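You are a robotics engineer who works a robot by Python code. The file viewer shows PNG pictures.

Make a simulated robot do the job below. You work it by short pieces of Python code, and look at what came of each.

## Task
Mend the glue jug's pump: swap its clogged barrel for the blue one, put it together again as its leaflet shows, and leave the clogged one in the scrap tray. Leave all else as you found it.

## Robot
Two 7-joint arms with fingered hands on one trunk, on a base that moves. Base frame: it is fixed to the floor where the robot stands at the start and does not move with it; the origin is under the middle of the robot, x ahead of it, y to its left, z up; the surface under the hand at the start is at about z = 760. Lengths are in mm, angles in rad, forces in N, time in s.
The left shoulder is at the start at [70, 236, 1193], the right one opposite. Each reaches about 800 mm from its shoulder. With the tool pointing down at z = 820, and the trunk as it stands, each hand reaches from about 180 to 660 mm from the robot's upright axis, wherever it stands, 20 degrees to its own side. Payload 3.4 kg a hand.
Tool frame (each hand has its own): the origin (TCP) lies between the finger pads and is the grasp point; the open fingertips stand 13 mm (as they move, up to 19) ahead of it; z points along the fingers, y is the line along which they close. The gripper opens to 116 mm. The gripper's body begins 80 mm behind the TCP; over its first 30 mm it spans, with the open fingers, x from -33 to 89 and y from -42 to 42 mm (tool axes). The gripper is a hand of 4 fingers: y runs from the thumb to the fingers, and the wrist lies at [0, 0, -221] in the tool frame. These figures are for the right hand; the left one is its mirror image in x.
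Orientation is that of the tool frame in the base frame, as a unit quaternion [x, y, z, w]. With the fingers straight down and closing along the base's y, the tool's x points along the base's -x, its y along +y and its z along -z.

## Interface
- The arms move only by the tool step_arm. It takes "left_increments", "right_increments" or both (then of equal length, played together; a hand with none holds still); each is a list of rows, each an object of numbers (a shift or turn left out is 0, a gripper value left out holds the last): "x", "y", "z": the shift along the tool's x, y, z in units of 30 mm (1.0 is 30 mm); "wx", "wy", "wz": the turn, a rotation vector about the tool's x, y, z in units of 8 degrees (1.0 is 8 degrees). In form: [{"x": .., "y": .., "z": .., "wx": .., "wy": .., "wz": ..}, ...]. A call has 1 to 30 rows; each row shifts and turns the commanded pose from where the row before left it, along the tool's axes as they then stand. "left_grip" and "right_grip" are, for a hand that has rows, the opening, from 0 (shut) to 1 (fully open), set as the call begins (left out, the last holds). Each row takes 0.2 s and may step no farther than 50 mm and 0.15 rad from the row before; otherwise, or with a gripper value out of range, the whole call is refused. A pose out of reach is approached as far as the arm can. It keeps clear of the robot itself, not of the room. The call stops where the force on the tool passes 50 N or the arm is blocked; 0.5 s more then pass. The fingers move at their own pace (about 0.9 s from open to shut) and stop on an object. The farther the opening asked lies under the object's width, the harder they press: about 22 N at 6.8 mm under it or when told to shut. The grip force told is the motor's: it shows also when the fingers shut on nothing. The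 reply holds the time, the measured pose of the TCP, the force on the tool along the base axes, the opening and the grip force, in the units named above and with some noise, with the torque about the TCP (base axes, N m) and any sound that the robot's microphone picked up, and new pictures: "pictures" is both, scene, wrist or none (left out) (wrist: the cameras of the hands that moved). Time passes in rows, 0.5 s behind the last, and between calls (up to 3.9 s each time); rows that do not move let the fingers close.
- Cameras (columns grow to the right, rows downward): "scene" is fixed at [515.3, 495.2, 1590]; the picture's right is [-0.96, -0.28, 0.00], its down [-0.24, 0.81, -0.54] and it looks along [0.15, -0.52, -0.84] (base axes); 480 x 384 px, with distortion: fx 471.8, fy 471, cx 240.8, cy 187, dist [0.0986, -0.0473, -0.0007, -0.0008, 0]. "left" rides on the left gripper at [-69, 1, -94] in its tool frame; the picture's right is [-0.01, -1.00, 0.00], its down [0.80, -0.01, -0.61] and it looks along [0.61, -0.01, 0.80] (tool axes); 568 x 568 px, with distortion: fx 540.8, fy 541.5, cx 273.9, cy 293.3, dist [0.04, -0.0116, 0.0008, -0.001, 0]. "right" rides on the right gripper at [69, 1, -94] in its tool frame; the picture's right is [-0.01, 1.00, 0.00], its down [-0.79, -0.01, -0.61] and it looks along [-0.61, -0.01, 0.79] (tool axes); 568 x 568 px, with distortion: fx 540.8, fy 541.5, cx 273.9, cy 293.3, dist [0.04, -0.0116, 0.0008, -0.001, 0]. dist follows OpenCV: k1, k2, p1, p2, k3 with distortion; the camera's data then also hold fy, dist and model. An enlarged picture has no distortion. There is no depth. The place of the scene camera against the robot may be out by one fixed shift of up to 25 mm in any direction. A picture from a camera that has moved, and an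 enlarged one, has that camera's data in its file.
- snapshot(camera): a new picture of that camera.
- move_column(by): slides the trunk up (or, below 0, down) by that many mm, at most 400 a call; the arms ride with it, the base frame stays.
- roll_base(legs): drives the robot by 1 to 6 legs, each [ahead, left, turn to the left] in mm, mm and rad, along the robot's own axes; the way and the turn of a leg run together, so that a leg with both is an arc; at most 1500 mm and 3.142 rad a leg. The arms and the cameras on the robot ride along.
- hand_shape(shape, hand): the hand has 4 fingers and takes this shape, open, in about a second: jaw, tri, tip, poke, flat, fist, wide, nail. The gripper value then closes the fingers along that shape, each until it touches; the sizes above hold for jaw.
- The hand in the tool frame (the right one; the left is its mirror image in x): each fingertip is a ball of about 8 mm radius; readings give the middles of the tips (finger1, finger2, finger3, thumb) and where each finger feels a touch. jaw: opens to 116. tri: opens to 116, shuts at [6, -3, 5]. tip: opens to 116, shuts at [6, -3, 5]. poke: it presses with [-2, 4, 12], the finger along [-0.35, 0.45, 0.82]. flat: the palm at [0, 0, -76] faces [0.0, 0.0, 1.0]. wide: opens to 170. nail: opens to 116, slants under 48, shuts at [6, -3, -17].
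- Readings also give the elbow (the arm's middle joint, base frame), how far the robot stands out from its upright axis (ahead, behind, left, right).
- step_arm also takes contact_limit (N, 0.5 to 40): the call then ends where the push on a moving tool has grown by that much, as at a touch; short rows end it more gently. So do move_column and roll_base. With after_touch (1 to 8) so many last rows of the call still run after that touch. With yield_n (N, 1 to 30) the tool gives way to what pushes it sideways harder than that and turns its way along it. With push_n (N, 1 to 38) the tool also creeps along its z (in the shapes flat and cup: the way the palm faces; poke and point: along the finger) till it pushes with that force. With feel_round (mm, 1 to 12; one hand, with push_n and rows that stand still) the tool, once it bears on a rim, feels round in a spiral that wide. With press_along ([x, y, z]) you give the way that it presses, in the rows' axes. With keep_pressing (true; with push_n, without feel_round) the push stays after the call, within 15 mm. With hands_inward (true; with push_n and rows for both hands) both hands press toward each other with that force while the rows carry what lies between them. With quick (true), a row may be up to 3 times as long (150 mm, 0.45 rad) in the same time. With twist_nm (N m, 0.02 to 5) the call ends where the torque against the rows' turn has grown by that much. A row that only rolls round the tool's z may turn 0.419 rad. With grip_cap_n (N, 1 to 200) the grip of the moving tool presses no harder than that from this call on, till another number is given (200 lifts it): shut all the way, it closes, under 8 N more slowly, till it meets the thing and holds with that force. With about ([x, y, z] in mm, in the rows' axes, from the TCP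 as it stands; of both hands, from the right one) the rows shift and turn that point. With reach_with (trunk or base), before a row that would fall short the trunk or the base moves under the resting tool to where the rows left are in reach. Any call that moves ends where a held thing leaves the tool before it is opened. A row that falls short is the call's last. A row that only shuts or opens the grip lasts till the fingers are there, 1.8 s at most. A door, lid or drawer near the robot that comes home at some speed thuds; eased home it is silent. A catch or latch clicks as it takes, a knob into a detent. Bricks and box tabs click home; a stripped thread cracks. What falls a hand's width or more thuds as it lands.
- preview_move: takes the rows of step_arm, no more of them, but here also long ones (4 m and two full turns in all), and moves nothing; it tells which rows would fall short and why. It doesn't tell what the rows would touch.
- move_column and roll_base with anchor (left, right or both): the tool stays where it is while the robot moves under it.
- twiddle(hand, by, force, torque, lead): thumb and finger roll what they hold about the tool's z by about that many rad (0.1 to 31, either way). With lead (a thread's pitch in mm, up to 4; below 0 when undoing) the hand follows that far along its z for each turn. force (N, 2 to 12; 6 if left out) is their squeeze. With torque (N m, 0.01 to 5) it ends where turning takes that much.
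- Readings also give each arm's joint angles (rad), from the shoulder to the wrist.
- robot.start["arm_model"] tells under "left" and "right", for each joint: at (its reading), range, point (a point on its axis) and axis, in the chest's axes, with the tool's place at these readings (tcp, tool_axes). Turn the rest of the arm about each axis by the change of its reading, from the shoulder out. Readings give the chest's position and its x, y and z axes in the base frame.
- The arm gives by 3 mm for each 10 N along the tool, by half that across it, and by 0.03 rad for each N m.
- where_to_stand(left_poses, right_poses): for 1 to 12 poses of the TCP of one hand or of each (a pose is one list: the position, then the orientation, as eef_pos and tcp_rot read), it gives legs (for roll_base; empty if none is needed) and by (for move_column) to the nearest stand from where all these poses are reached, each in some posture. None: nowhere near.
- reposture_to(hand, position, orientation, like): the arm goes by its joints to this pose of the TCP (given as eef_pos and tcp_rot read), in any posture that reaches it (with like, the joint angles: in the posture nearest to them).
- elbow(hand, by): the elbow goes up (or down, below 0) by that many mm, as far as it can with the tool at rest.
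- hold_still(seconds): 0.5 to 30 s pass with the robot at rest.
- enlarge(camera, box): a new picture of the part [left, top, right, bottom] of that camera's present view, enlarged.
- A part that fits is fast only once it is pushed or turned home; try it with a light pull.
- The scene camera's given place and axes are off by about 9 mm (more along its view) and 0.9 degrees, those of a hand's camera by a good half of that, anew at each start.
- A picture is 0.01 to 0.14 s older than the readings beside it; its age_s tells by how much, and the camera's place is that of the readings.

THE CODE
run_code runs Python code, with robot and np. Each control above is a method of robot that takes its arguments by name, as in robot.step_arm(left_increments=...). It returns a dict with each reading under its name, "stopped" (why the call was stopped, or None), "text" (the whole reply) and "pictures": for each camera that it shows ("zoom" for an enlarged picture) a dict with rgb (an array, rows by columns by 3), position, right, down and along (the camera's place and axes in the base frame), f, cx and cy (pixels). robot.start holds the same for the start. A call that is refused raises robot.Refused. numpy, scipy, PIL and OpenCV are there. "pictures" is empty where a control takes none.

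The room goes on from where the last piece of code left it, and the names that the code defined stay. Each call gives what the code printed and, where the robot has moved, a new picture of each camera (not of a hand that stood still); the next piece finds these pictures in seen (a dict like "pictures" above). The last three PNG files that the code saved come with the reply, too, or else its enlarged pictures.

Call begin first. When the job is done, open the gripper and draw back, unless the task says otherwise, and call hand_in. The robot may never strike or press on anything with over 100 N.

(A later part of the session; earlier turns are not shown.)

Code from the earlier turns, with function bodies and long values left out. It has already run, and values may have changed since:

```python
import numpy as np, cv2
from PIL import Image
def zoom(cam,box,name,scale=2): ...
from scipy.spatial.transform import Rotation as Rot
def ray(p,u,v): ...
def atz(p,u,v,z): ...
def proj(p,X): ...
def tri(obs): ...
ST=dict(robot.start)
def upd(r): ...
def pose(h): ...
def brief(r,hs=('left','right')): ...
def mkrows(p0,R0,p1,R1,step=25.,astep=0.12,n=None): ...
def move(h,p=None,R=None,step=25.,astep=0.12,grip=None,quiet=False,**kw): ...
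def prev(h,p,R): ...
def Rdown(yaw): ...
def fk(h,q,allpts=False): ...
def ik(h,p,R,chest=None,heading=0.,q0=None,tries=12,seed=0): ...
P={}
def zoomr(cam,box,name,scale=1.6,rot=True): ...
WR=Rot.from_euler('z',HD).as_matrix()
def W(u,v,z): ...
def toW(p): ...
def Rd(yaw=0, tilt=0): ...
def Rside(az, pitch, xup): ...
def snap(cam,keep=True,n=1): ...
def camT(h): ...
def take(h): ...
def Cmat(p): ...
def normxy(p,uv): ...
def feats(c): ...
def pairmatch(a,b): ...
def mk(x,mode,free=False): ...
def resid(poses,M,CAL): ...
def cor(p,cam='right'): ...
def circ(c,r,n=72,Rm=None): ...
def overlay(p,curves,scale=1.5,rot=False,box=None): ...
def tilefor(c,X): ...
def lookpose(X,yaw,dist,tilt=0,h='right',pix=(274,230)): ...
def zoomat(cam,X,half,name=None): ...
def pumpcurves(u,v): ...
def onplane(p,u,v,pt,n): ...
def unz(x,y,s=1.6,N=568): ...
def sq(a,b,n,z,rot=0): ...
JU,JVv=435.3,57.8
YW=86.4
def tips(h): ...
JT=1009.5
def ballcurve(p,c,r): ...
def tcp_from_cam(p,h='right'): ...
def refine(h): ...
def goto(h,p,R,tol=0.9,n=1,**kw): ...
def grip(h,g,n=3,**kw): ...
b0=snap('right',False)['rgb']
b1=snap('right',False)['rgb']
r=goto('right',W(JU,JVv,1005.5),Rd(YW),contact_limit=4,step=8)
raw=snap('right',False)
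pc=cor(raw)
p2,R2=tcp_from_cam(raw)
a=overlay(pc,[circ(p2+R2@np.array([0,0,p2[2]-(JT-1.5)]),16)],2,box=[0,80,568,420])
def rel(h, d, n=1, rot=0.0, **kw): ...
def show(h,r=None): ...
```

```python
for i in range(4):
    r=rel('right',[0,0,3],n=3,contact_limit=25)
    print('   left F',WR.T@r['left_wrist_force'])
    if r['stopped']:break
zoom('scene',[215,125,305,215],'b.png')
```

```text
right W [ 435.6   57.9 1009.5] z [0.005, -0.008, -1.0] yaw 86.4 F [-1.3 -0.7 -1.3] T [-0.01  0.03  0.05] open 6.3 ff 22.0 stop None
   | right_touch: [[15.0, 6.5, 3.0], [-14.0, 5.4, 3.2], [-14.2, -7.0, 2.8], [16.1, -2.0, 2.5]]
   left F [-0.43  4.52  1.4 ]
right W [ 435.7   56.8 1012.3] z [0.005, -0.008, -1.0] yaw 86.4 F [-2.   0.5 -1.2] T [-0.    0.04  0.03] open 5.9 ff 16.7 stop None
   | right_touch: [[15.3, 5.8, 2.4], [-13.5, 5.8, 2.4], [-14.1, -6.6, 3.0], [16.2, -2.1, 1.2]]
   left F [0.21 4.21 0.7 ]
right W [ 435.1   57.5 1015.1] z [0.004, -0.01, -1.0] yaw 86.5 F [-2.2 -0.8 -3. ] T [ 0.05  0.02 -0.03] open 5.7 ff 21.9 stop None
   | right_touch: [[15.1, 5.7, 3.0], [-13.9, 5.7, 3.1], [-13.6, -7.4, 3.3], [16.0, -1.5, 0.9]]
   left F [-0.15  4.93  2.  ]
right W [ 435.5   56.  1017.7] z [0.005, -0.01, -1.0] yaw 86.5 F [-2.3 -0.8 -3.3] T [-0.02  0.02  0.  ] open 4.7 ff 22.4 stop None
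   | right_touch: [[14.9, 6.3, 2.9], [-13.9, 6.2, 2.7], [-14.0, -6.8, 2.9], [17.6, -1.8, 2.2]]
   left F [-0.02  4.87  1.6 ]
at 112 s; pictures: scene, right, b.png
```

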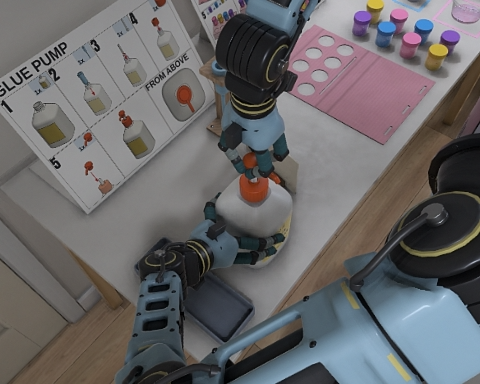

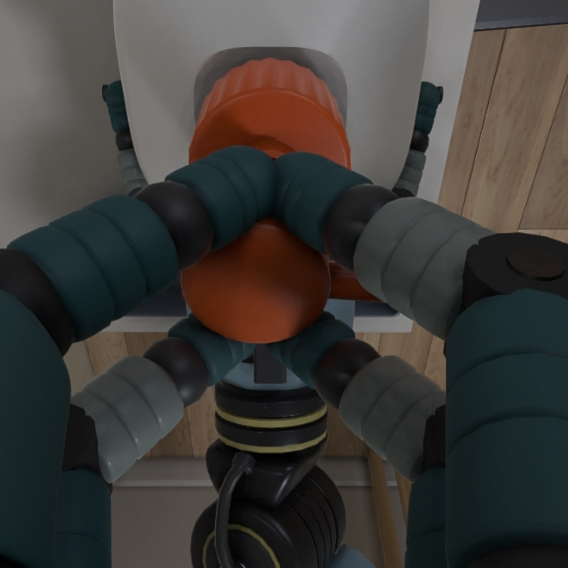

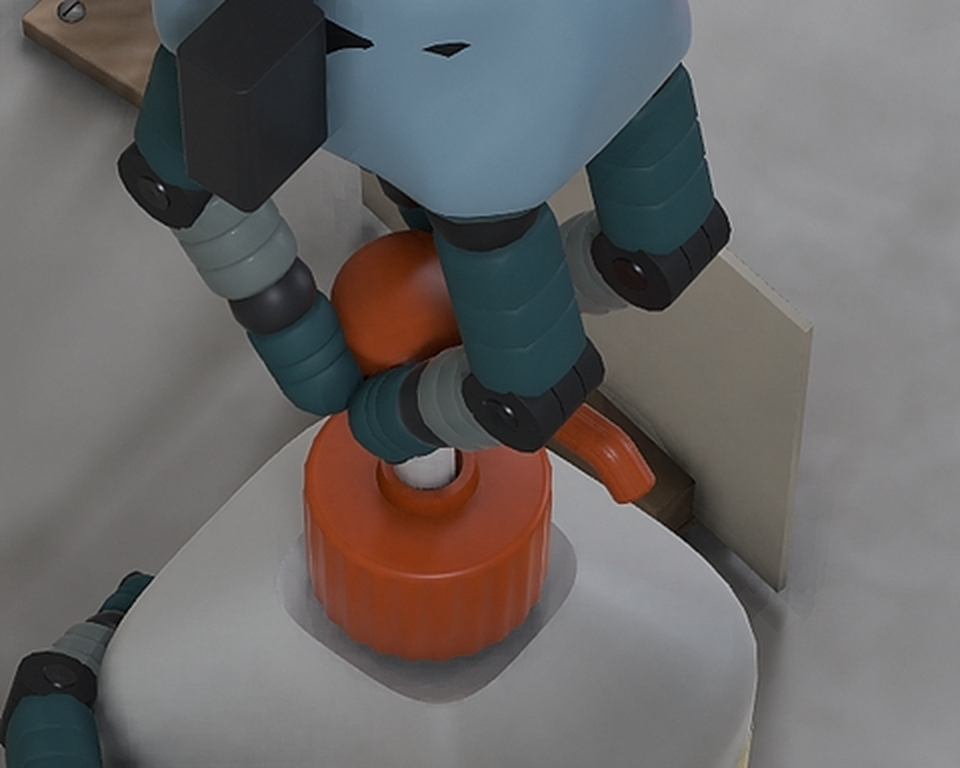

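```python
rel('right',[-1.2,0,0])
for i in range(4):
    r=rel('right',[0,0,4],n=4,contact_limit=25)
    print('   left F',WR.T@r['left_wrist_force'])
    if r['stopped']:break
zoom('scene',[215,115,305,205],'b.png')
```

```text
right W [ 435.5   57.4 1018.5] z [0.005, -0.01, -1.0] yaw 86.5 F [-0.4 -0.7  0.5] T [ 0.02  0.02 -0.03] open 4.6 ff 15.2 stop None
   | right_touch: [[14.8, 5.8, 2.9], [-14.4, 6.5, 3.6], [-14.3, -7.3, 4.1], [16.0, -1.8, 1.1]]
right W [ 435.7   57.  1022.2] z [0.006, -0.007, -1.0] yaw 86.4 F [-0.8  0.   0.7] T [-0.01 -0.03 -0.01] open 4.3 ff 15.5 stop None
   | right_touch: [[14.3, 5.3, 2.6], [-14.5, 5.5, 4.0], [-13.8, -6.7, 3.7], [16.5, -1.9, 0.9]]
   left F [-0.28  3.51  1.6 ]
right W [ 435.2   57.  1025.9] z [0.006, -0.008, -1.0] yaw 86.4 F [ 0.3 -0.9 -0.4] T [-0.03  0.01  0.  ] open 4.3 ff 15.4 stop None
   | right_touch: [[15.1, 6.0, 2.9], [-14.5, 6.1, 3.1], [-14.5, -6.6, 3.6], [15.9, -1.9, 0.5]]
   left F [-0.79  5.24  2.3 ]
right W [ 435.2   57.1 1030.1] z [0.006, -0.008, -1.0] yaw 86.5 F [ 0.7 -0.2 -0.6] T [ 0.02 -0.02 -0.02] open 4.3 ff 15.6 stop None
   | right_touch: [[15.4, 6.7, 3.4], [-14.3, 6.0, 3.0], [-13.5, -6.7, 4.1], [16.0, -1.8, 1.1]]
   left F [-0.35  3.69  1.2 ]
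right W [ 435.5   57.5 1034.7] z [0.005, -0.009, -1.0] yaw 86.5 F [ 0.6 -0.1  0.6] T [-0.02  0.02  0.  ] open 4.3 ff 15.2 stop None
   | right_touch: [[14.5, 6.6, 2.6], [-14.3, 6.4, 2.5], [-14.3, -6.8, 3.8], [17.4, -2.5, 1.2]]
   left F [-0.46  4.61  1.1 ]
at 117 s; pictures: scene, right, b.png
```

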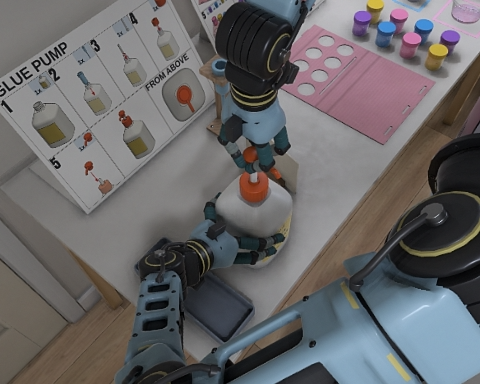

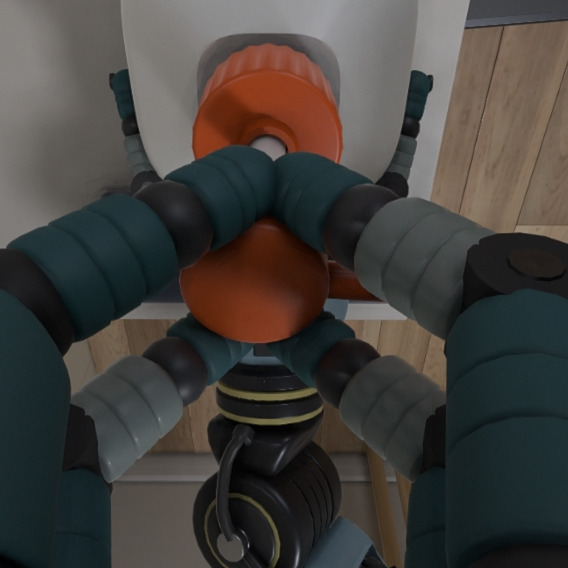

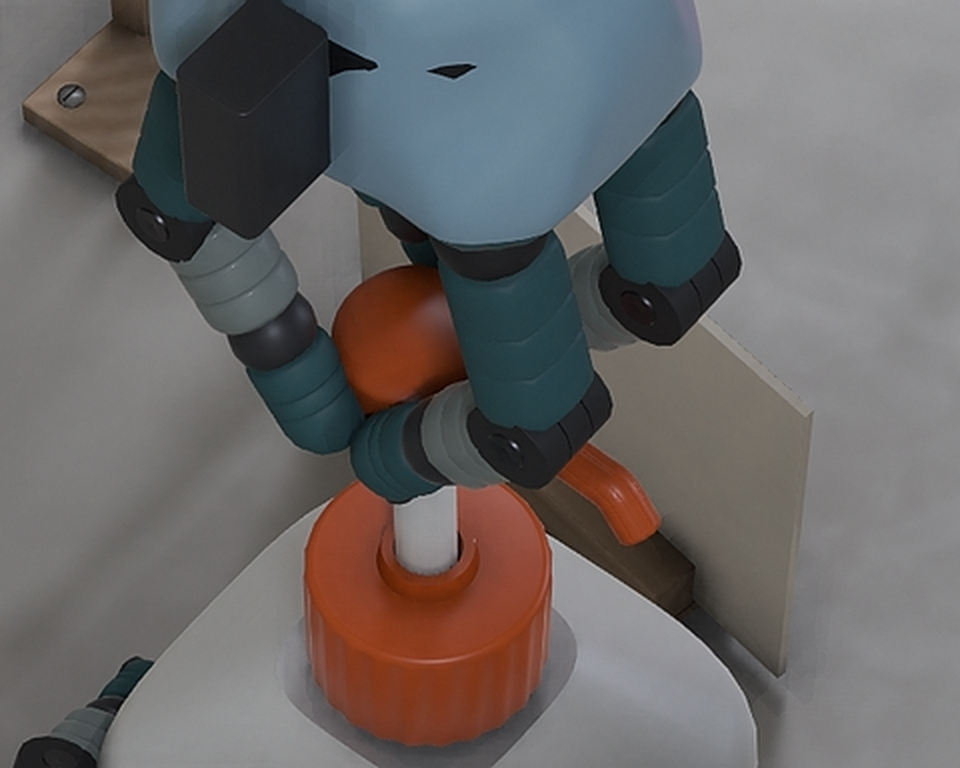

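```python
for i in range(3):
    r=rel('right',[0,0,5],n=5,contact_limit=25)
    if r['stopped']:break
zoom('scene',[215,115,305,205],'b.png')
```

```text
right W [ 435.1   57.9 1040.1] z [0.006, -0.009, -1.0] yaw 86.5 F [0.1 0.3 0.4] T [ 0.02 -0.02 -0.02] open 4.3 ff 15.1 stop None
   | right_touch: [[15.3, 5.2, 3.0], [-14.3, 6.4, 2.7], [-13.8, -7.0, 4.0], [17.6, -1.8, 1.3]]
right W [ 435.5   57.7 1044.4] z [0.006, -0.008, -1.0] yaw 86.4 F [0.7 0.8 0.1] T [-0.   -0.02  0.  ] open 4.3 ff 15.5 stop None
   | right_touch: [[14.9, 7.2, 2.8], [-14.4, 6.3, 2.7], [-13.7, -7.4, 4.2], [17.1, -2.3, 1.2]]
right W [ 435.5   57.4 1049.5] z [0.006, -0.008, -1.0] yaw 86.4 F [-0.3  1.2 -0.1] T [0.02 0.03 0.04] open 4.3 ff 15.9 stop None
   | right_touch: [[14.9, 5.7, 3.1], [-14.2, 6.4, 2.3], [-14.0, -6.9, 3.5], [17.0, -2.0, 1.4]]
at 121 s; pictures: scene, right, b.png
```

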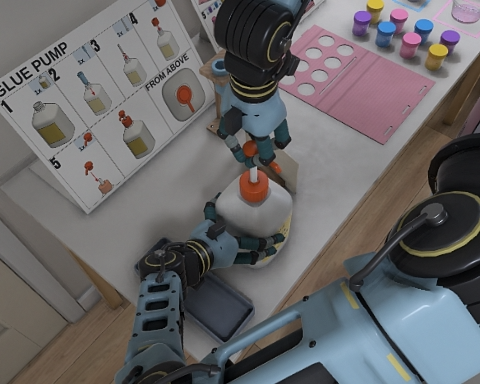

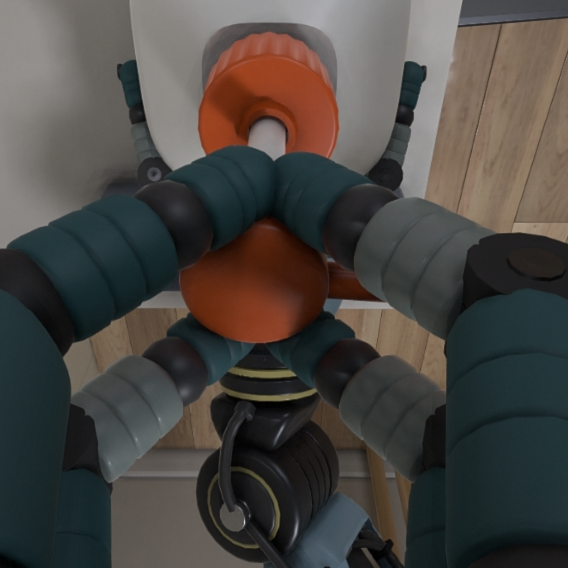

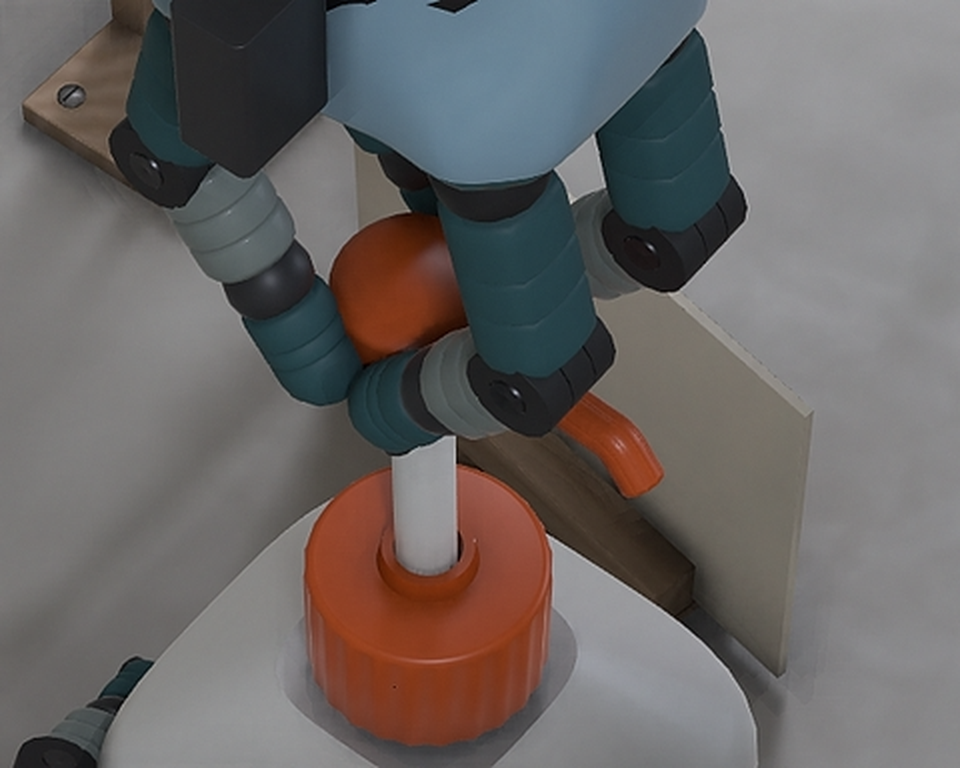

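```python
for i in range(5):
    r=rel('right',[0,0,3],n=4,contact_limit=25)
    print('   left F',WR.T@r['left_wrist_force'])
    if r['stopped'] or r['right_wrist_force'][2]<-6:break
zoom('scene',[215,115,305,205],'b.png')
```

```text
right W [ 435.3   58.  1049.6] z [0.007, -0.008, -1.0] yaw 86.5 F [-0.8  0.6 -4. ] T [ 0.    0.05 -0.02] open 4.2 ff 21.4 stop None
   | right_touch: [[15.0, 5.3, 3.3], [-13.8, 6.5, 2.8], [-14.3, -6.4, 3.0], [16.8, -1.8, 1.0]]
   left F [-1.25  4.44  2.2 ]
right W [ 433.6   57.5 1052.8] z [0.005, -0.008, -1.0] yaw 86.5 F [-1.5  1.5 -7.8] T [0.03 0.02 0.01] open 4.2 ff 22.4 stop None
   | right_touch: [[15.2, 4.7, 3.1], [-14.3, 5.7, 1.9], [-14.6, -5.9, 3.3], [17.3, -2.3, 1.6]]
   left F [0.11 4.49 1.  ]
at 124 s; pictures: scene, right, b.png
```

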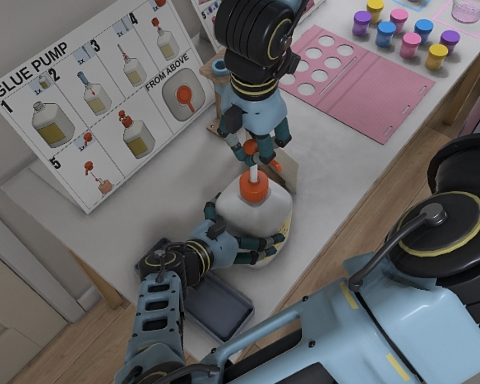

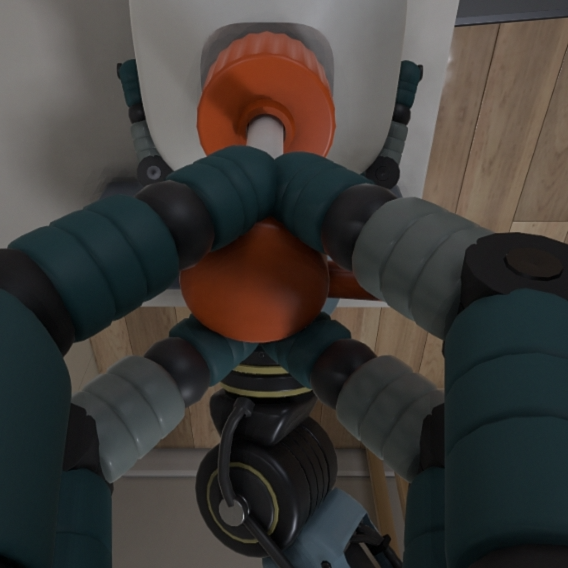

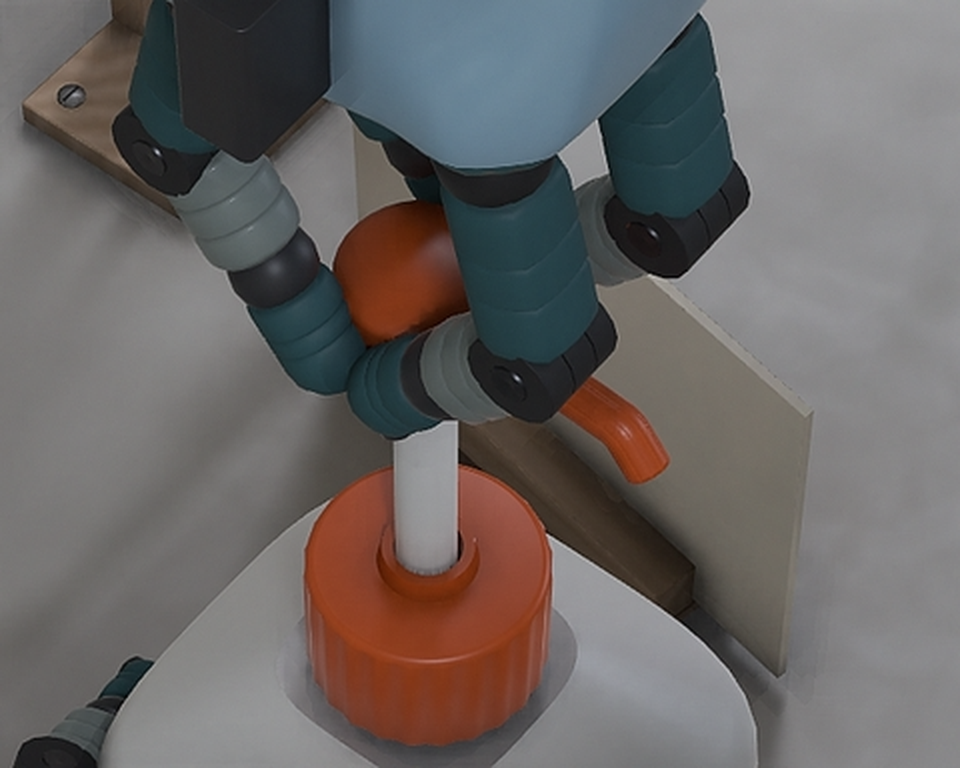

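```python
for i in range(7):
    r=rel('right',[-0.2 if i==0 else 0,0,2.5],n=3,contact_limit=25)
    print('   left F',WR.T@r['left_wrist_force'])
    if r['stopped'] or r['right_wrist_force'][2]<-25 or (i>1 and r['right_wrist_force'][2]>-1.5):break
zoom('scene',[215,115,305,205],'b.png')
```

```text
right W [ 434.4   56.7 1058.4] z [0.007, -0.007, -1.0] yaw 86.5 F [-0.7 -0.  -0.6] T [ 0.01 -0.02 -0.02] open 4.0 ff 15.3 stop None
   | right_touch: [[15.3, 5.0, 2.8], [-14.3, 5.3, 2.1], [-14.0, -6.0, 2.4], [16.7, -1.8, 0.7]]
   | heard: pop
   left F [-0.14  4.62  2.5 ]
right W [ 434.6   56.1 1059.3] z [0.007, -0.007, -1.0] yaw 86.4 F [ 0.4 -0.4 -0.2] T [-0.02  0.02  0.01] open 3.6 ff 15.3 stop None
   | right_touch: [[14.8, 5.9, 2.2], [-14.0, 5.7, 2.7], [-14.2, -7.0, 4.4], [17.2, -2.0, 1.2]]
   left F [-1.66  4.71  2.4 ]
right W [ 435.3   57.  1062.7] z [0.008, -0.008, -1.0] yaw 86.5 F [ 0.4  0.7 -0.8] T [-0.01 -0.01 -0.03] open 3.6 ff 15.3 stop None
   | right_touch: [[15.3, 6.1, 3.4], [-13.8, 5.2, 3.0], [-13.8, -7.0, 4.3], [17.1, -2.1, 0.5]]
   left F [-0.53  4.8   1.9 ]
at 127 s; pictures: scene, right, b.png
```

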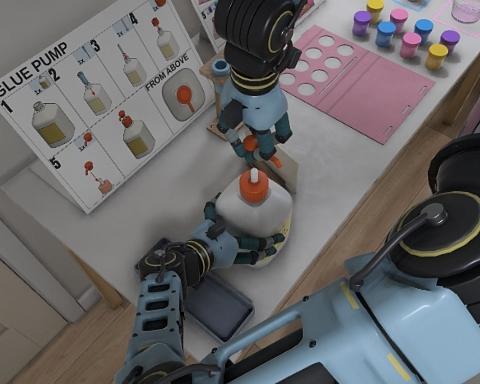

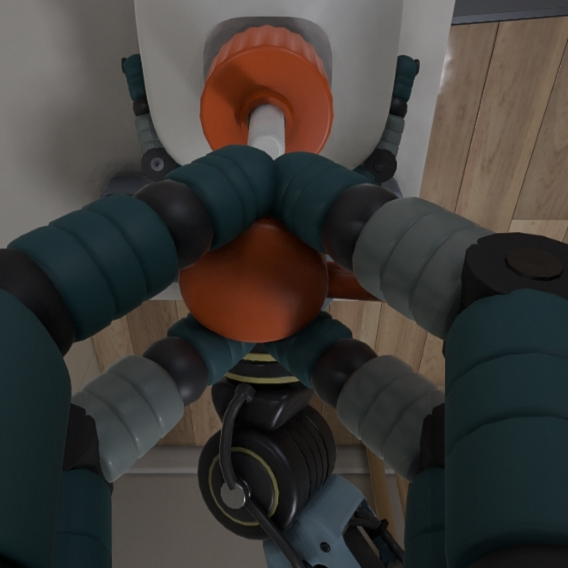

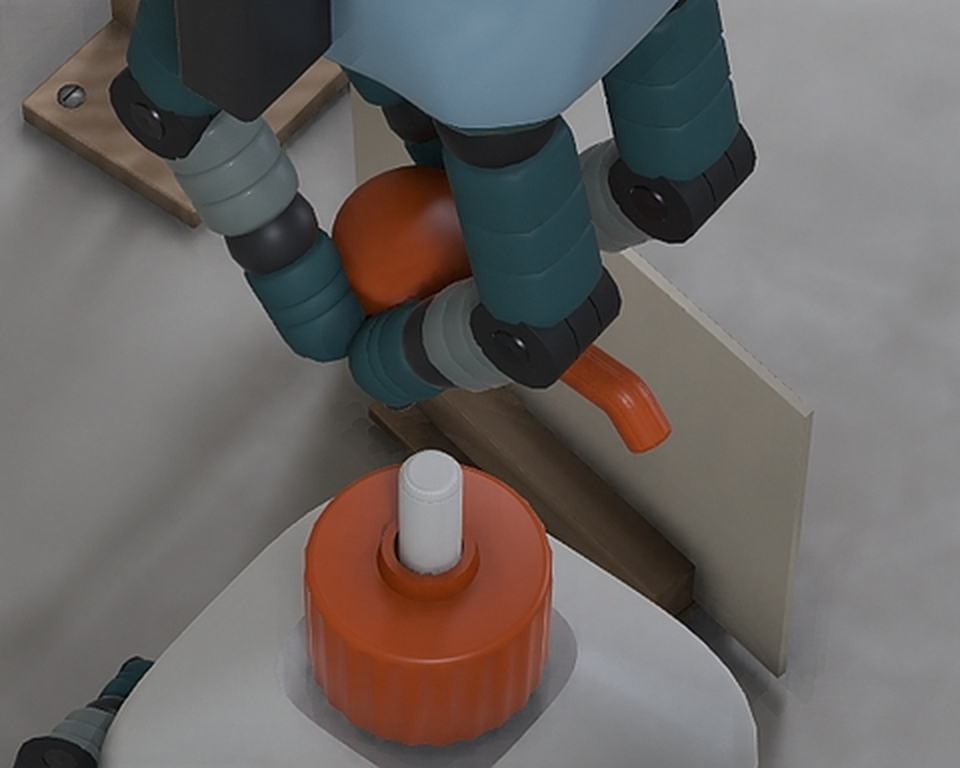

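```python
r=goto('right',W(435,-215,1065),Rd(YW),n=0)
r=goto('right',W(430,-215,810),Rd(YW))
print(r['right_joint angles'])
zs=zoomat('scene',W(430,-215,790),50);Image.fromarray(zs['rgb']).resize((960,768),Image.LANCZOS).save('a.png')
```

```text
right W [ 433.1 -217.3 1065. ] z [-0.004, -0.002, -1.0] yaw 86.5 F [-0.8  0.1 -0.7] T [-0.01 -0.    0.03] open 2.7 ff 15.3 stop None
   | right_touch: [[14.5, 5.9, 2.9], [-14.0, 5.2, 1.4], [-14.0, -6.4, 4.0], [17.2, -1.8, 0.9]]
right W [ 428.  -214.8  811.1] z [-0.003, 0.0, -1.0] yaw 86.4 F [ 0.7 -0.4  0.3] T [-0.02  0.02  0.02] open 0.9 ff 15.3 stop None
   | right_touch: [[16.1, 6.3, 4.4], [-14.7, 3.7, 2.8], [-14.7, -5.3, 4.1], [16.6, -1.2, 1.0]]
[1.346, 0.759, -2.185, 1.873, -2.039, 0.916, 1.389]
at 134 s; pictures: scene, right, a.png
```

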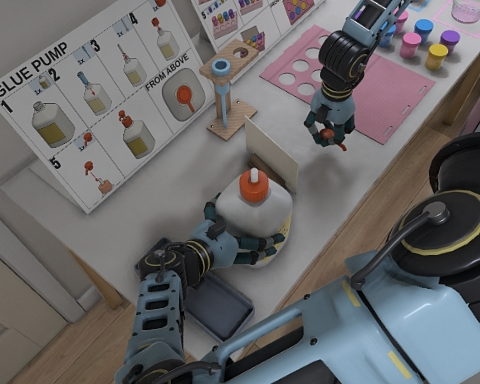

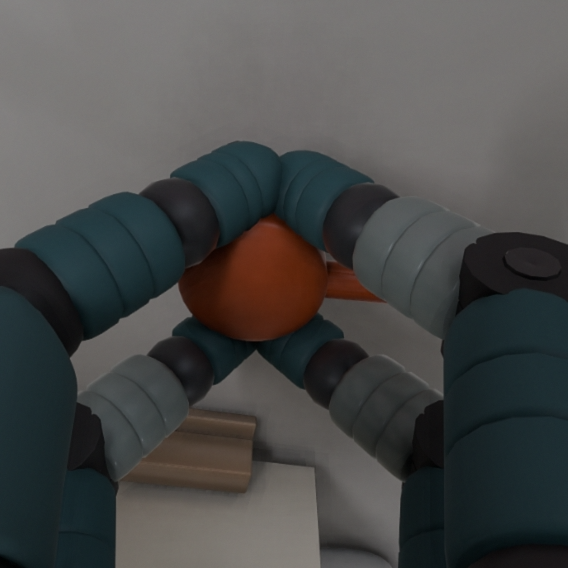

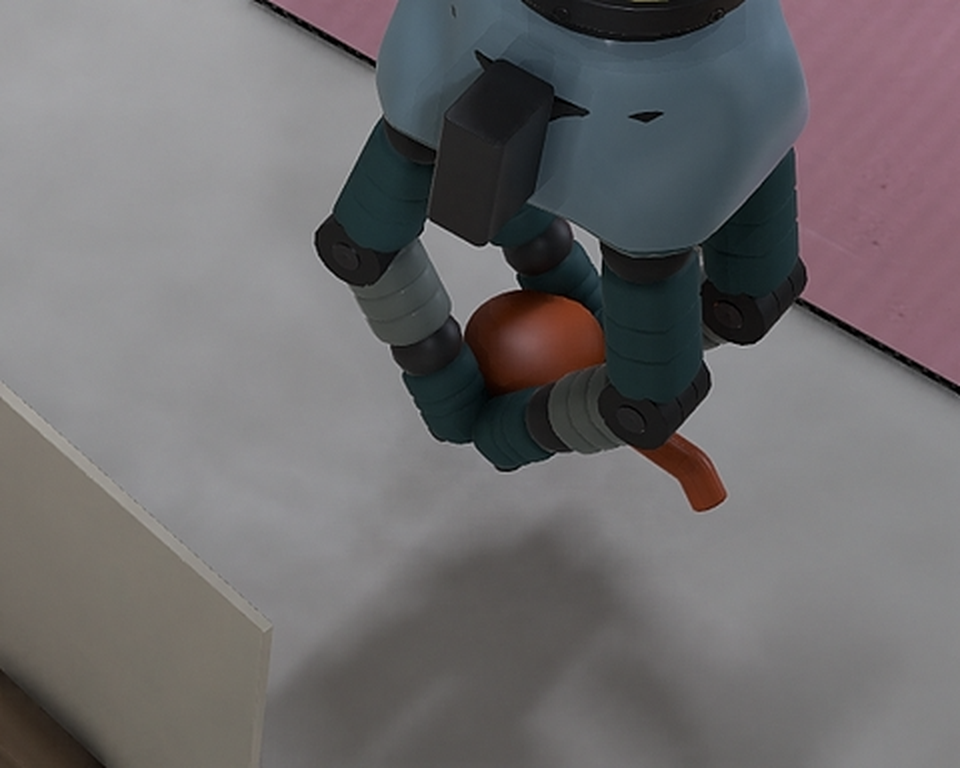

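```python
r=rel('right',[0,0,-20],n=5,contact_limit=3)
if not r['stopped']: r=rel('right',[0,0,-20],n=20,contact_limit=2.5)
zs=zoomat('scene',W(430,-215,775),45);Image.fromarray(zs['rgb']).resize((960,768),Image.LANCZOS).save('a.png')
```

```text
right W [ 428.4 -215.   791.1] z [0.001, 0.004, -1.0] yaw 86.3 F [0.5 0.2 0.5] T [-0.02 -0.03  0.  ] open 0.9 ff 15.4 stop None
   | right_touch: [[15.8, 5.9, 4.1], [-15.0, 2.6, 2.0], [-14.7, -4.6, 4.3], [17.0, -0.7, 0.9]]
right W [ 427.5 -215.9  778.7] z [0.002, 0.005, -1.0] yaw 86.3 F [-0.7  0.1  0.9] T [-0.02 -0.03 -0.03] open 0.6 ff 19.0 stop stopped in row 16 (right hand): the force on the tool changed by as much as was asked; the commanded pose now lies on the row's line, as far along as the tool got
   | right_touch: [[15.4, 6.4, 4.4], [-15.6, 3.4, 2.3], [-15.2, -5.0, 4.1], [17.3, -1.3, 1.1]]
   | stopped in row 16 (right hand): the force on the tool changed by as much as was asked; the commanded pose now lies on the row's line, as far along as the tool got
at 139 s; pictures: scene, right, a.png
```

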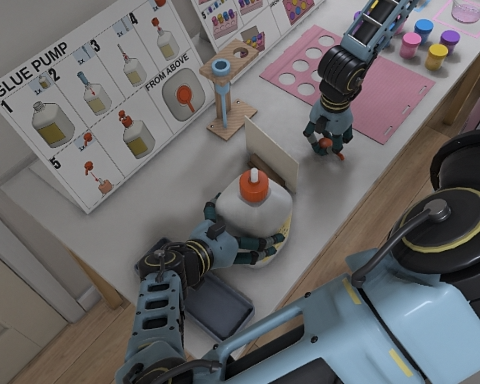

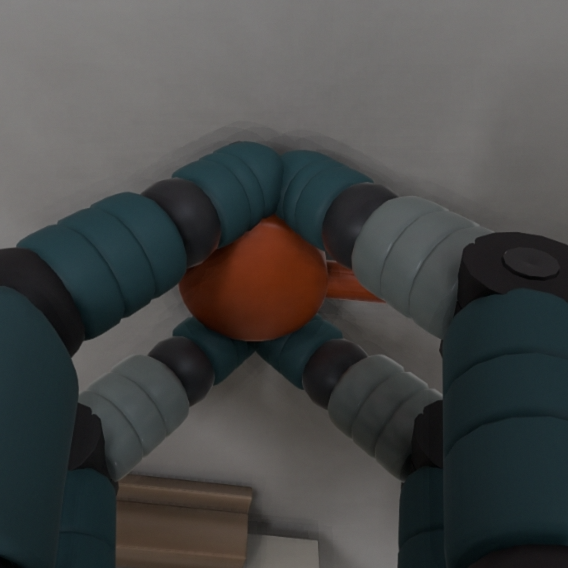

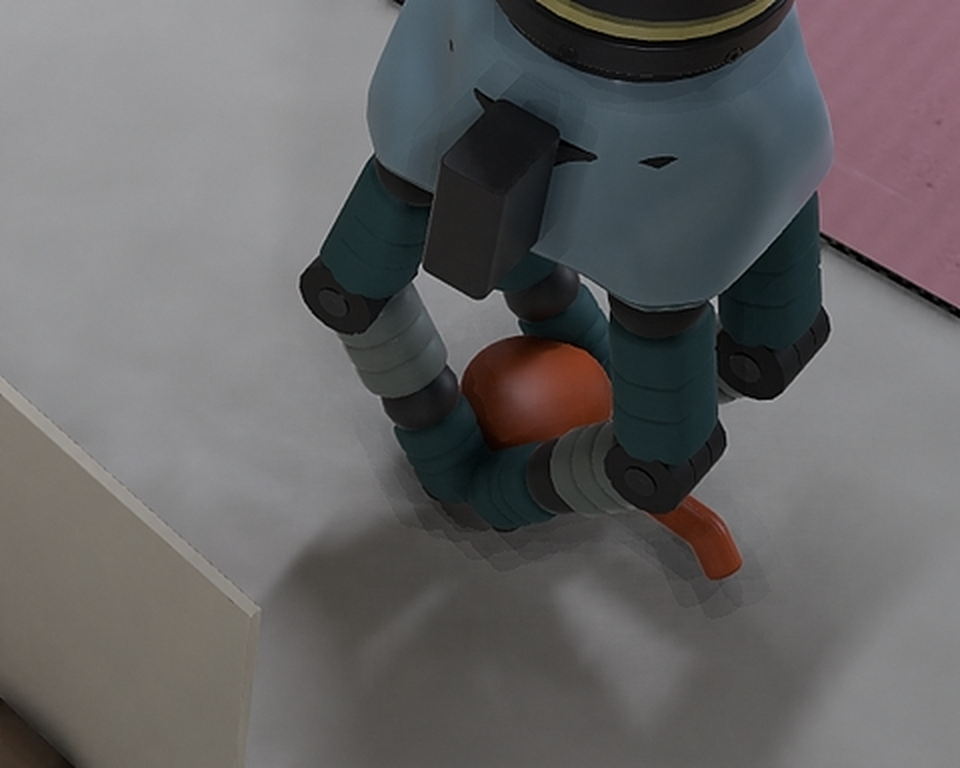

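```python
grip('right',0.0,n=3,grip_cap_n=4)
grip('right',0.16,n=4)
grip('right',0.4,n=4)
r=rel('right',[0,0,60],n=6)
P['headtab']=cor(snap('right',False))
zs=zoomat('scene',W(430,-215,775),45);Image.fromarray(zs['rgb']).resize((960,768),Image.LANCZOS).save('a.png')
```

```text
right W [ 426.2 -215.7  778.3] z [0.001, 0.004, -1.0] yaw 86.3 F [-0.1  0.1  2.6] T [-0.03 -0.   -0.01] open 0.0 ff 4.8 stop None
   | right_touch: [[15.7, 6.9, 4.1], [-14.3, 5.1, 3.0], [-14.3, -6.7, 3.7], [17.1, -1.2, 0.6]]
  tips [[18.9, 8.9, 5.3], [-18.0, 5.5, 3.1], [-19.5, -7.4, 4.3], [21.7, -2.9, 3.2]]
right W [ 425.9 -215.8  778.3] z [0.002, 0.006, -1.0] yaw 86.3 F [-0.3 -0.   2.7] T [ 0.04 -0.02  0.  ] open 16.8 ff 1.0 stop None
   | right_touch: [-, -, [-14.2, -16.0, 3.6], [16.5, -13.0, 1.4]]
  tips [[20.1, 12.9, 4.2], [-18.8, 13.4, 4.3], [-18.4, -17.0, 3.7], [20.7, -13.0, 3.6]]
right W [ 428.7 -215.8  778.4] z [0.004, 0.005, -1.0] yaw 86.3 F [-0.2  0.   3.4] T [-0.02 -0.05 -0.03] open 41.2 ff 0.9 stop None
   | right_touch: [-, -, [-14.1, -27.5, 4.0], [15.9, -26.8, 2.8]]
  tips [[18.4, 26.3, 3.7], [-18.6, 27.5, 4.9], [-19.5, -27.6, 3.8], [21.3, -28.1, 3.6]]
right W [ 427.3 -215.8  837.5] z [0.003, 0.005, -1.0] yaw 86.5 F [ 0.1  0.4 -0.5] T [-0.01  0.04  0.04] open 45.6 ff 0.1 stop None
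   | right_touch: [-, -, [-13.7, -29.2, 5.5], [16.0, -30.1, 3.9]]
at 146 s; pictures: scene, right, a.png
```

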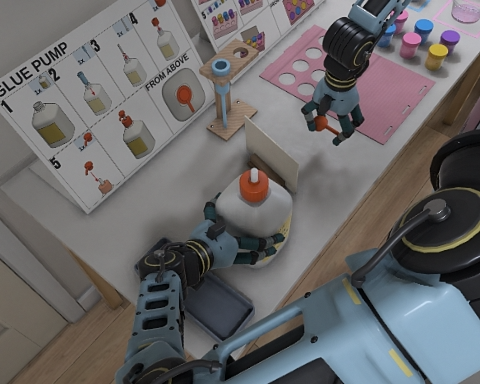

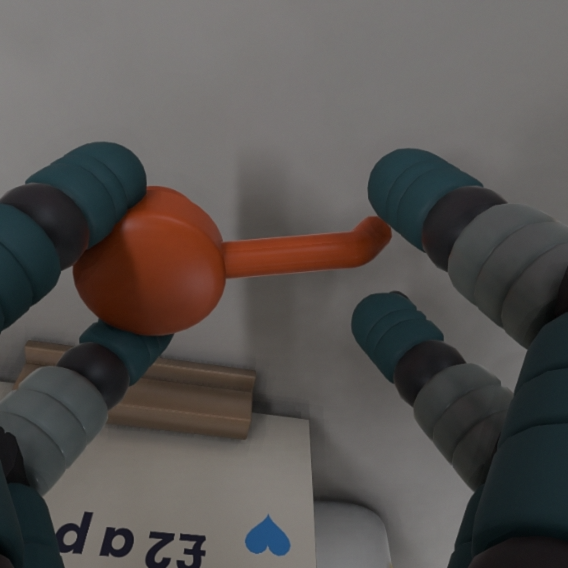

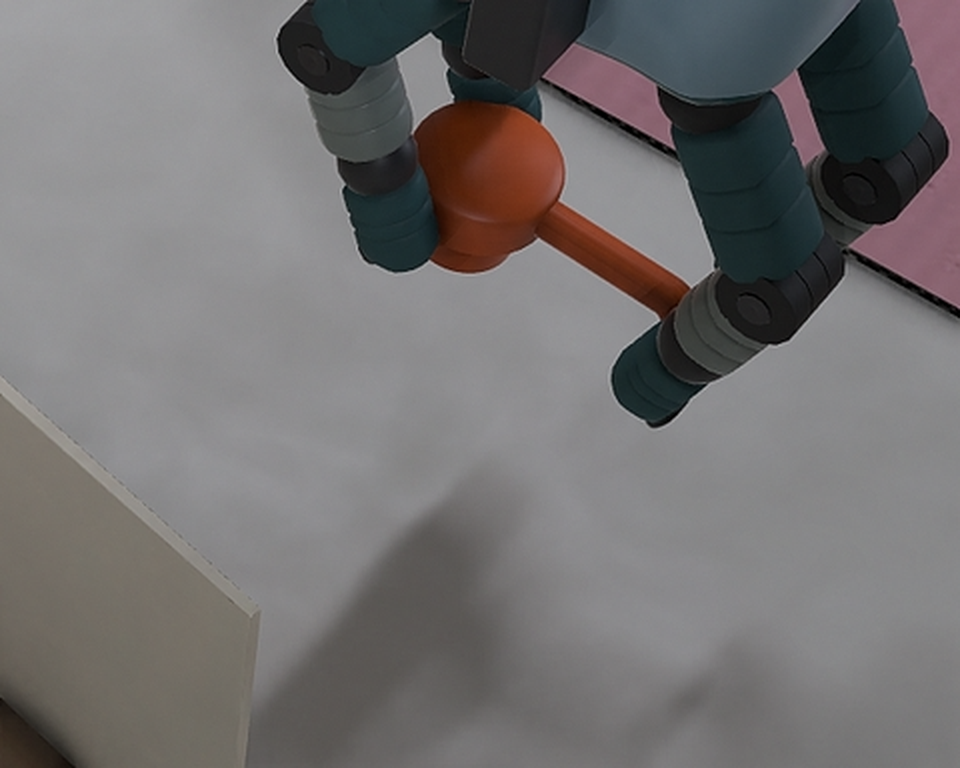

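```python
r=rel('right',[-10,0,-50],n=10,contact_limit=3)
if not r['stopped']: r=rel('right',[0,0,-12],n=12,contact_limit=2.5)
for i in range(5):
    r=rel('right',[0.9,0,-1.3],n=2,contact_limit=14)
    print(r['right_fingertips'][2:])
    if r['stopped'] or r['right_wrist_force'][2]>14:break
zs=zoomat('scene',W(430,-215,775),45);Image.fromarray(zs['rgb']).resize((960,768),Image.LANCZOS).save('a.png')
```

```text
right W [ 418.4 -214.9  788.2] z [0.001, 0.004, -1.0] yaw 86.3 F [-0.1 -0.5 -0.7] T [ 0.02  0.02 -0.01] open 45.5 ff 1.1 stop None
   | right_touch: [-, -, [-13.0, -28.3, 5.1], [15.9, -29.9, 4.1]]
right W [ 418.1 -216.8  779.1] z [0.003, 0.005, -1.0] yaw 86.4 F [0.3 0.4 1.4] T [ 0.   -0.01 -0.01] open 45.7 ff 0.2 stop stopped in row 12 (right hand): the force on the tool changed by as much as was asked; the commanded pose now lies on the row's line, as far along as the tool got
   | right_touch: [-, -, [-13.2, -28.6, 4.3], [14.3, -30.2, 2.6]]
   | stopped in row 12 (right hand): the force on the tool changed by as much as was asked; the commanded pose now lies on the row's line, as far along as the tool got
right W [ 418.9 -216.3  778.2] z [0.003, 0.004, -1.0] yaw 86.3 F [-0.  -0.9  2.7] T [-0.05 -0.08 -0.03] open 45.0 ff 0.6 stop None
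   | right_touch: [-, -, [-13.3, -27.4, 3.8], [16.6, -30.4, 3.5]]
[[-19.6, -29.2, 4.5], [21.0, -30.6, 3.8]]
right W [ 419.  -216.1  778.1] z [0.006, 0.003, -1.0] yaw 86.4 F [-1.5 -0.4  5.4] T [-0.01 -0.13 -0.05] open 45.2 ff 0.1 stop None
   | right_touch: [-, -, [-13.6, -27.5, 4.3], [16.3, -29.3, 3.7]]
[[-18.8, -28.2, 3.8], [21.0, -30.6, 3.8]]
right W [ 419.8 -215.8  777.5] z [0.009, 0.002, -1.0] yaw 86.4 F [-0.2 -0.8  6.5] T [-0.03 -0.17 -0.04] open 45.1 ff 0.6 stop None
   | right_touch: [-, -, [-12.9, -27.3, 4.1], [14.9, -28.6, 4.7]]
[[-18.8, -28.2, 3.8], [20.1, -30.1, 4.1]]
right W [ 420.4 -215.3  773.4] z [-0.001, 0.004, -1.0] yaw 86.4 F [ 0.  -1.   2.9] T [ 0.01  0.08 -0.01] open 45.9 ff 0.0 stop None
   | right_touch: [[19.2, 32.5, 12.7], [-16.8, 33.1, 12.5], -, [18.4, -35.1, 12.8]]
[[-19.2, -29.2, 3.8], [18.7, -31.7, 4.2]]
right W [ 421.3 -216.1  774.5] z [0.002, 0.001, -1.0] yaw 86.3 F [ 0.4 -1.2  7.9] T [-0.14 -0.06 -0.01] open 45.1 ff 0.1 stop None
   | right_touch: [[18.6, 33.8, 14.1], -, -, [16.5, -32.8, 13.6]]
[[-18.5, -31.3, 4.3], [19.3, -29.6, 4.8]]
at 155 s; pictures: scene, right, a.png
```

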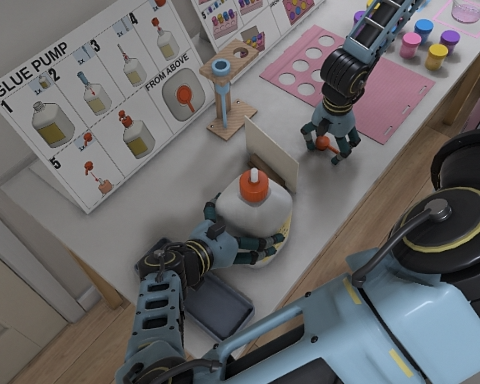

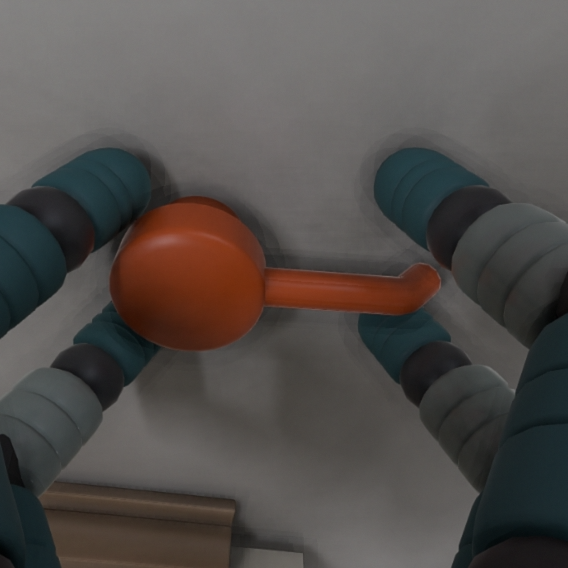

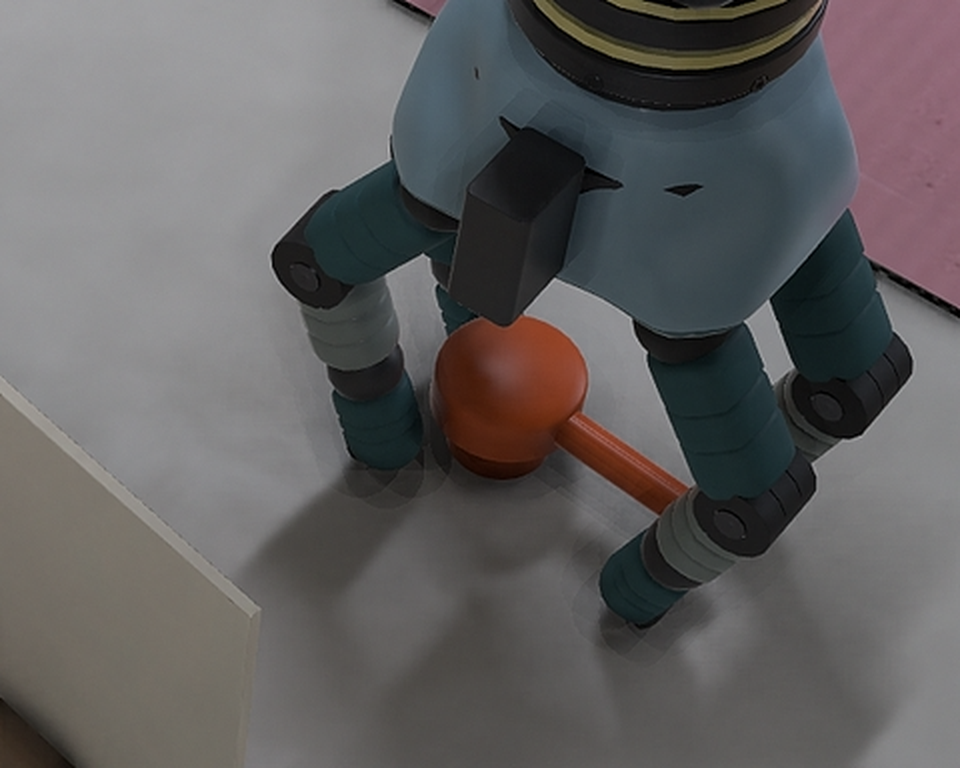

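```python
rel('right',[0,0,3],n=2)
rel('right',[11,0,1],n=4)
r=rel('right',[0,0,65],n=6)
P['headtab']=cor(snap('right',False))
zs=zoomat('scene',W(430,-215,775),45);Image.fromarray(zs['rgb']).resize((960,768),Image.LANCZOS).save('a.png')
```

```text
right W [ 421.6 -215.7  775.8] z [0.002, 0.005, -1.0] yaw 86.4 F [ 0.1  0.3 -0.8] T [ 0.03 -0.01  0.  ] open 46.9 ff 0.1 stop None
right W [ 431.3 -215.1  777.2] z [0.002, 0.006, -1.0] yaw 86.4 F [-0.   0.1 -0.4] T [-0.    0.03  0.02] open 46.6 ff 0.1 stop None
right W [ 431.7 -214.2  840.6] z [0.002, 0.006, -1.0] yaw 86.4 F [ 0.2 -0.9  0.3] T [-0.02 -0.01 -0.03] open 46.6 ff 0.1 stop None
at 159 s; pictures: scene, right, a.png
```

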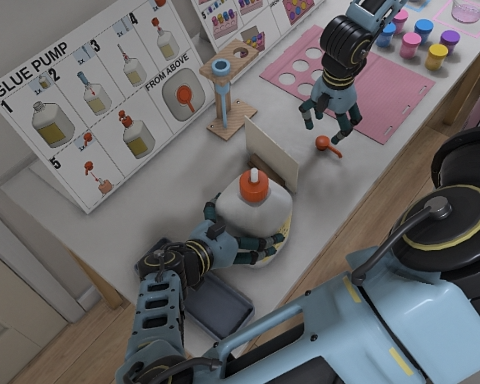

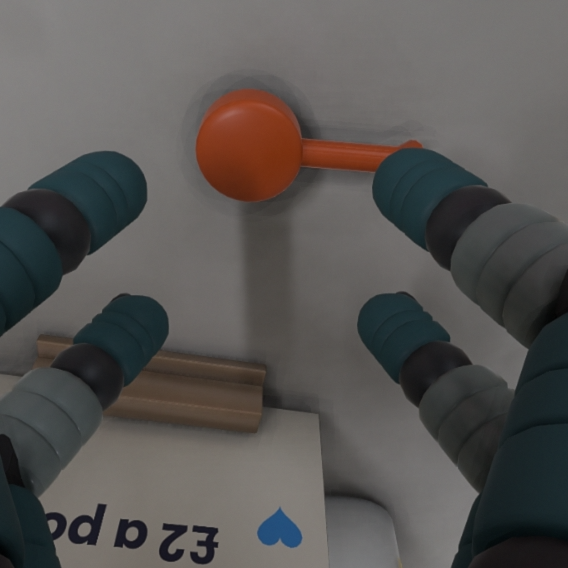

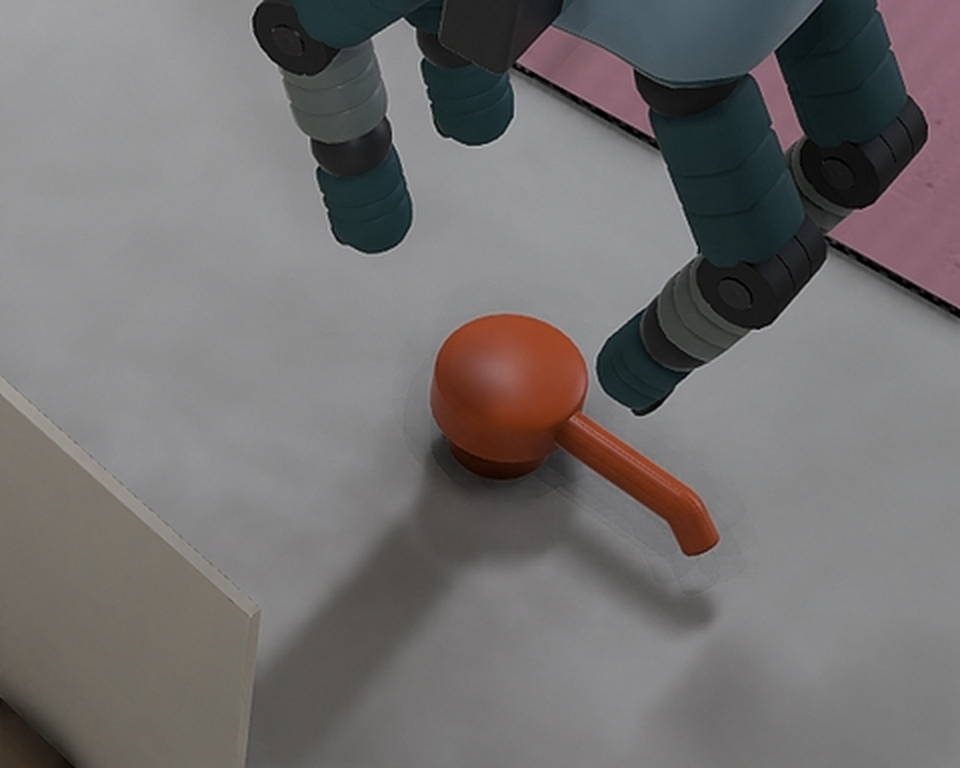

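```python
r=goto('right',W(431,-215,1070),Rd(YW),n=0,grip=0.62)
r=goto('right',W(JU,JVv,1060),Rd(YW))
z1=zoomat('right',W(JU,JVv,975),110)
r=goto('right',W(JU,JVv,1060),Rd(20))
print(r['right_joint angles'])
z2=zoomat('right',W(JU,JVv,975),110)
cv=lambda u,v:[circ(W(u,v,963.5),24.3),circ(W(u,v,968.5),9),circ(W(u,v,997),6)]
Image.fromarray(np.hstack([overlay(z,cv(JU,JVv),1.5) for z in (z1,z2)])).save('a.png')
```

```text
right W [ 431.9 -214.4 1069.2] z [0.0, 0.001, -1.0] yaw 86.4 F [ 0.5 -0.1  0.3] T [-0.03 -0.03 -0.02] open 72.0 ff 0.1 stop None
right W [ 436.5   58.3 1060.3] z [-0.002, -0.002, -1.0] yaw 86.4 F [-0.4  0.4  1.2] T [ 0.01 -0.02 -0.02] open 72.0 ff 0.1 stop None
right W [ 435.4   58.4 1059.1] z [-0.003, 0.003, -1.0] yaw 19.8 F [-0.1  0.1 -0.5] T [ 0.03  0.01 -0.01] open 72.0 ff 0.0 stop None
[1.714, 0.031, -1.74, 1.651, -1.44, 1.393, 2.822]
at 168 s; pictures: scene, right, a.png
```

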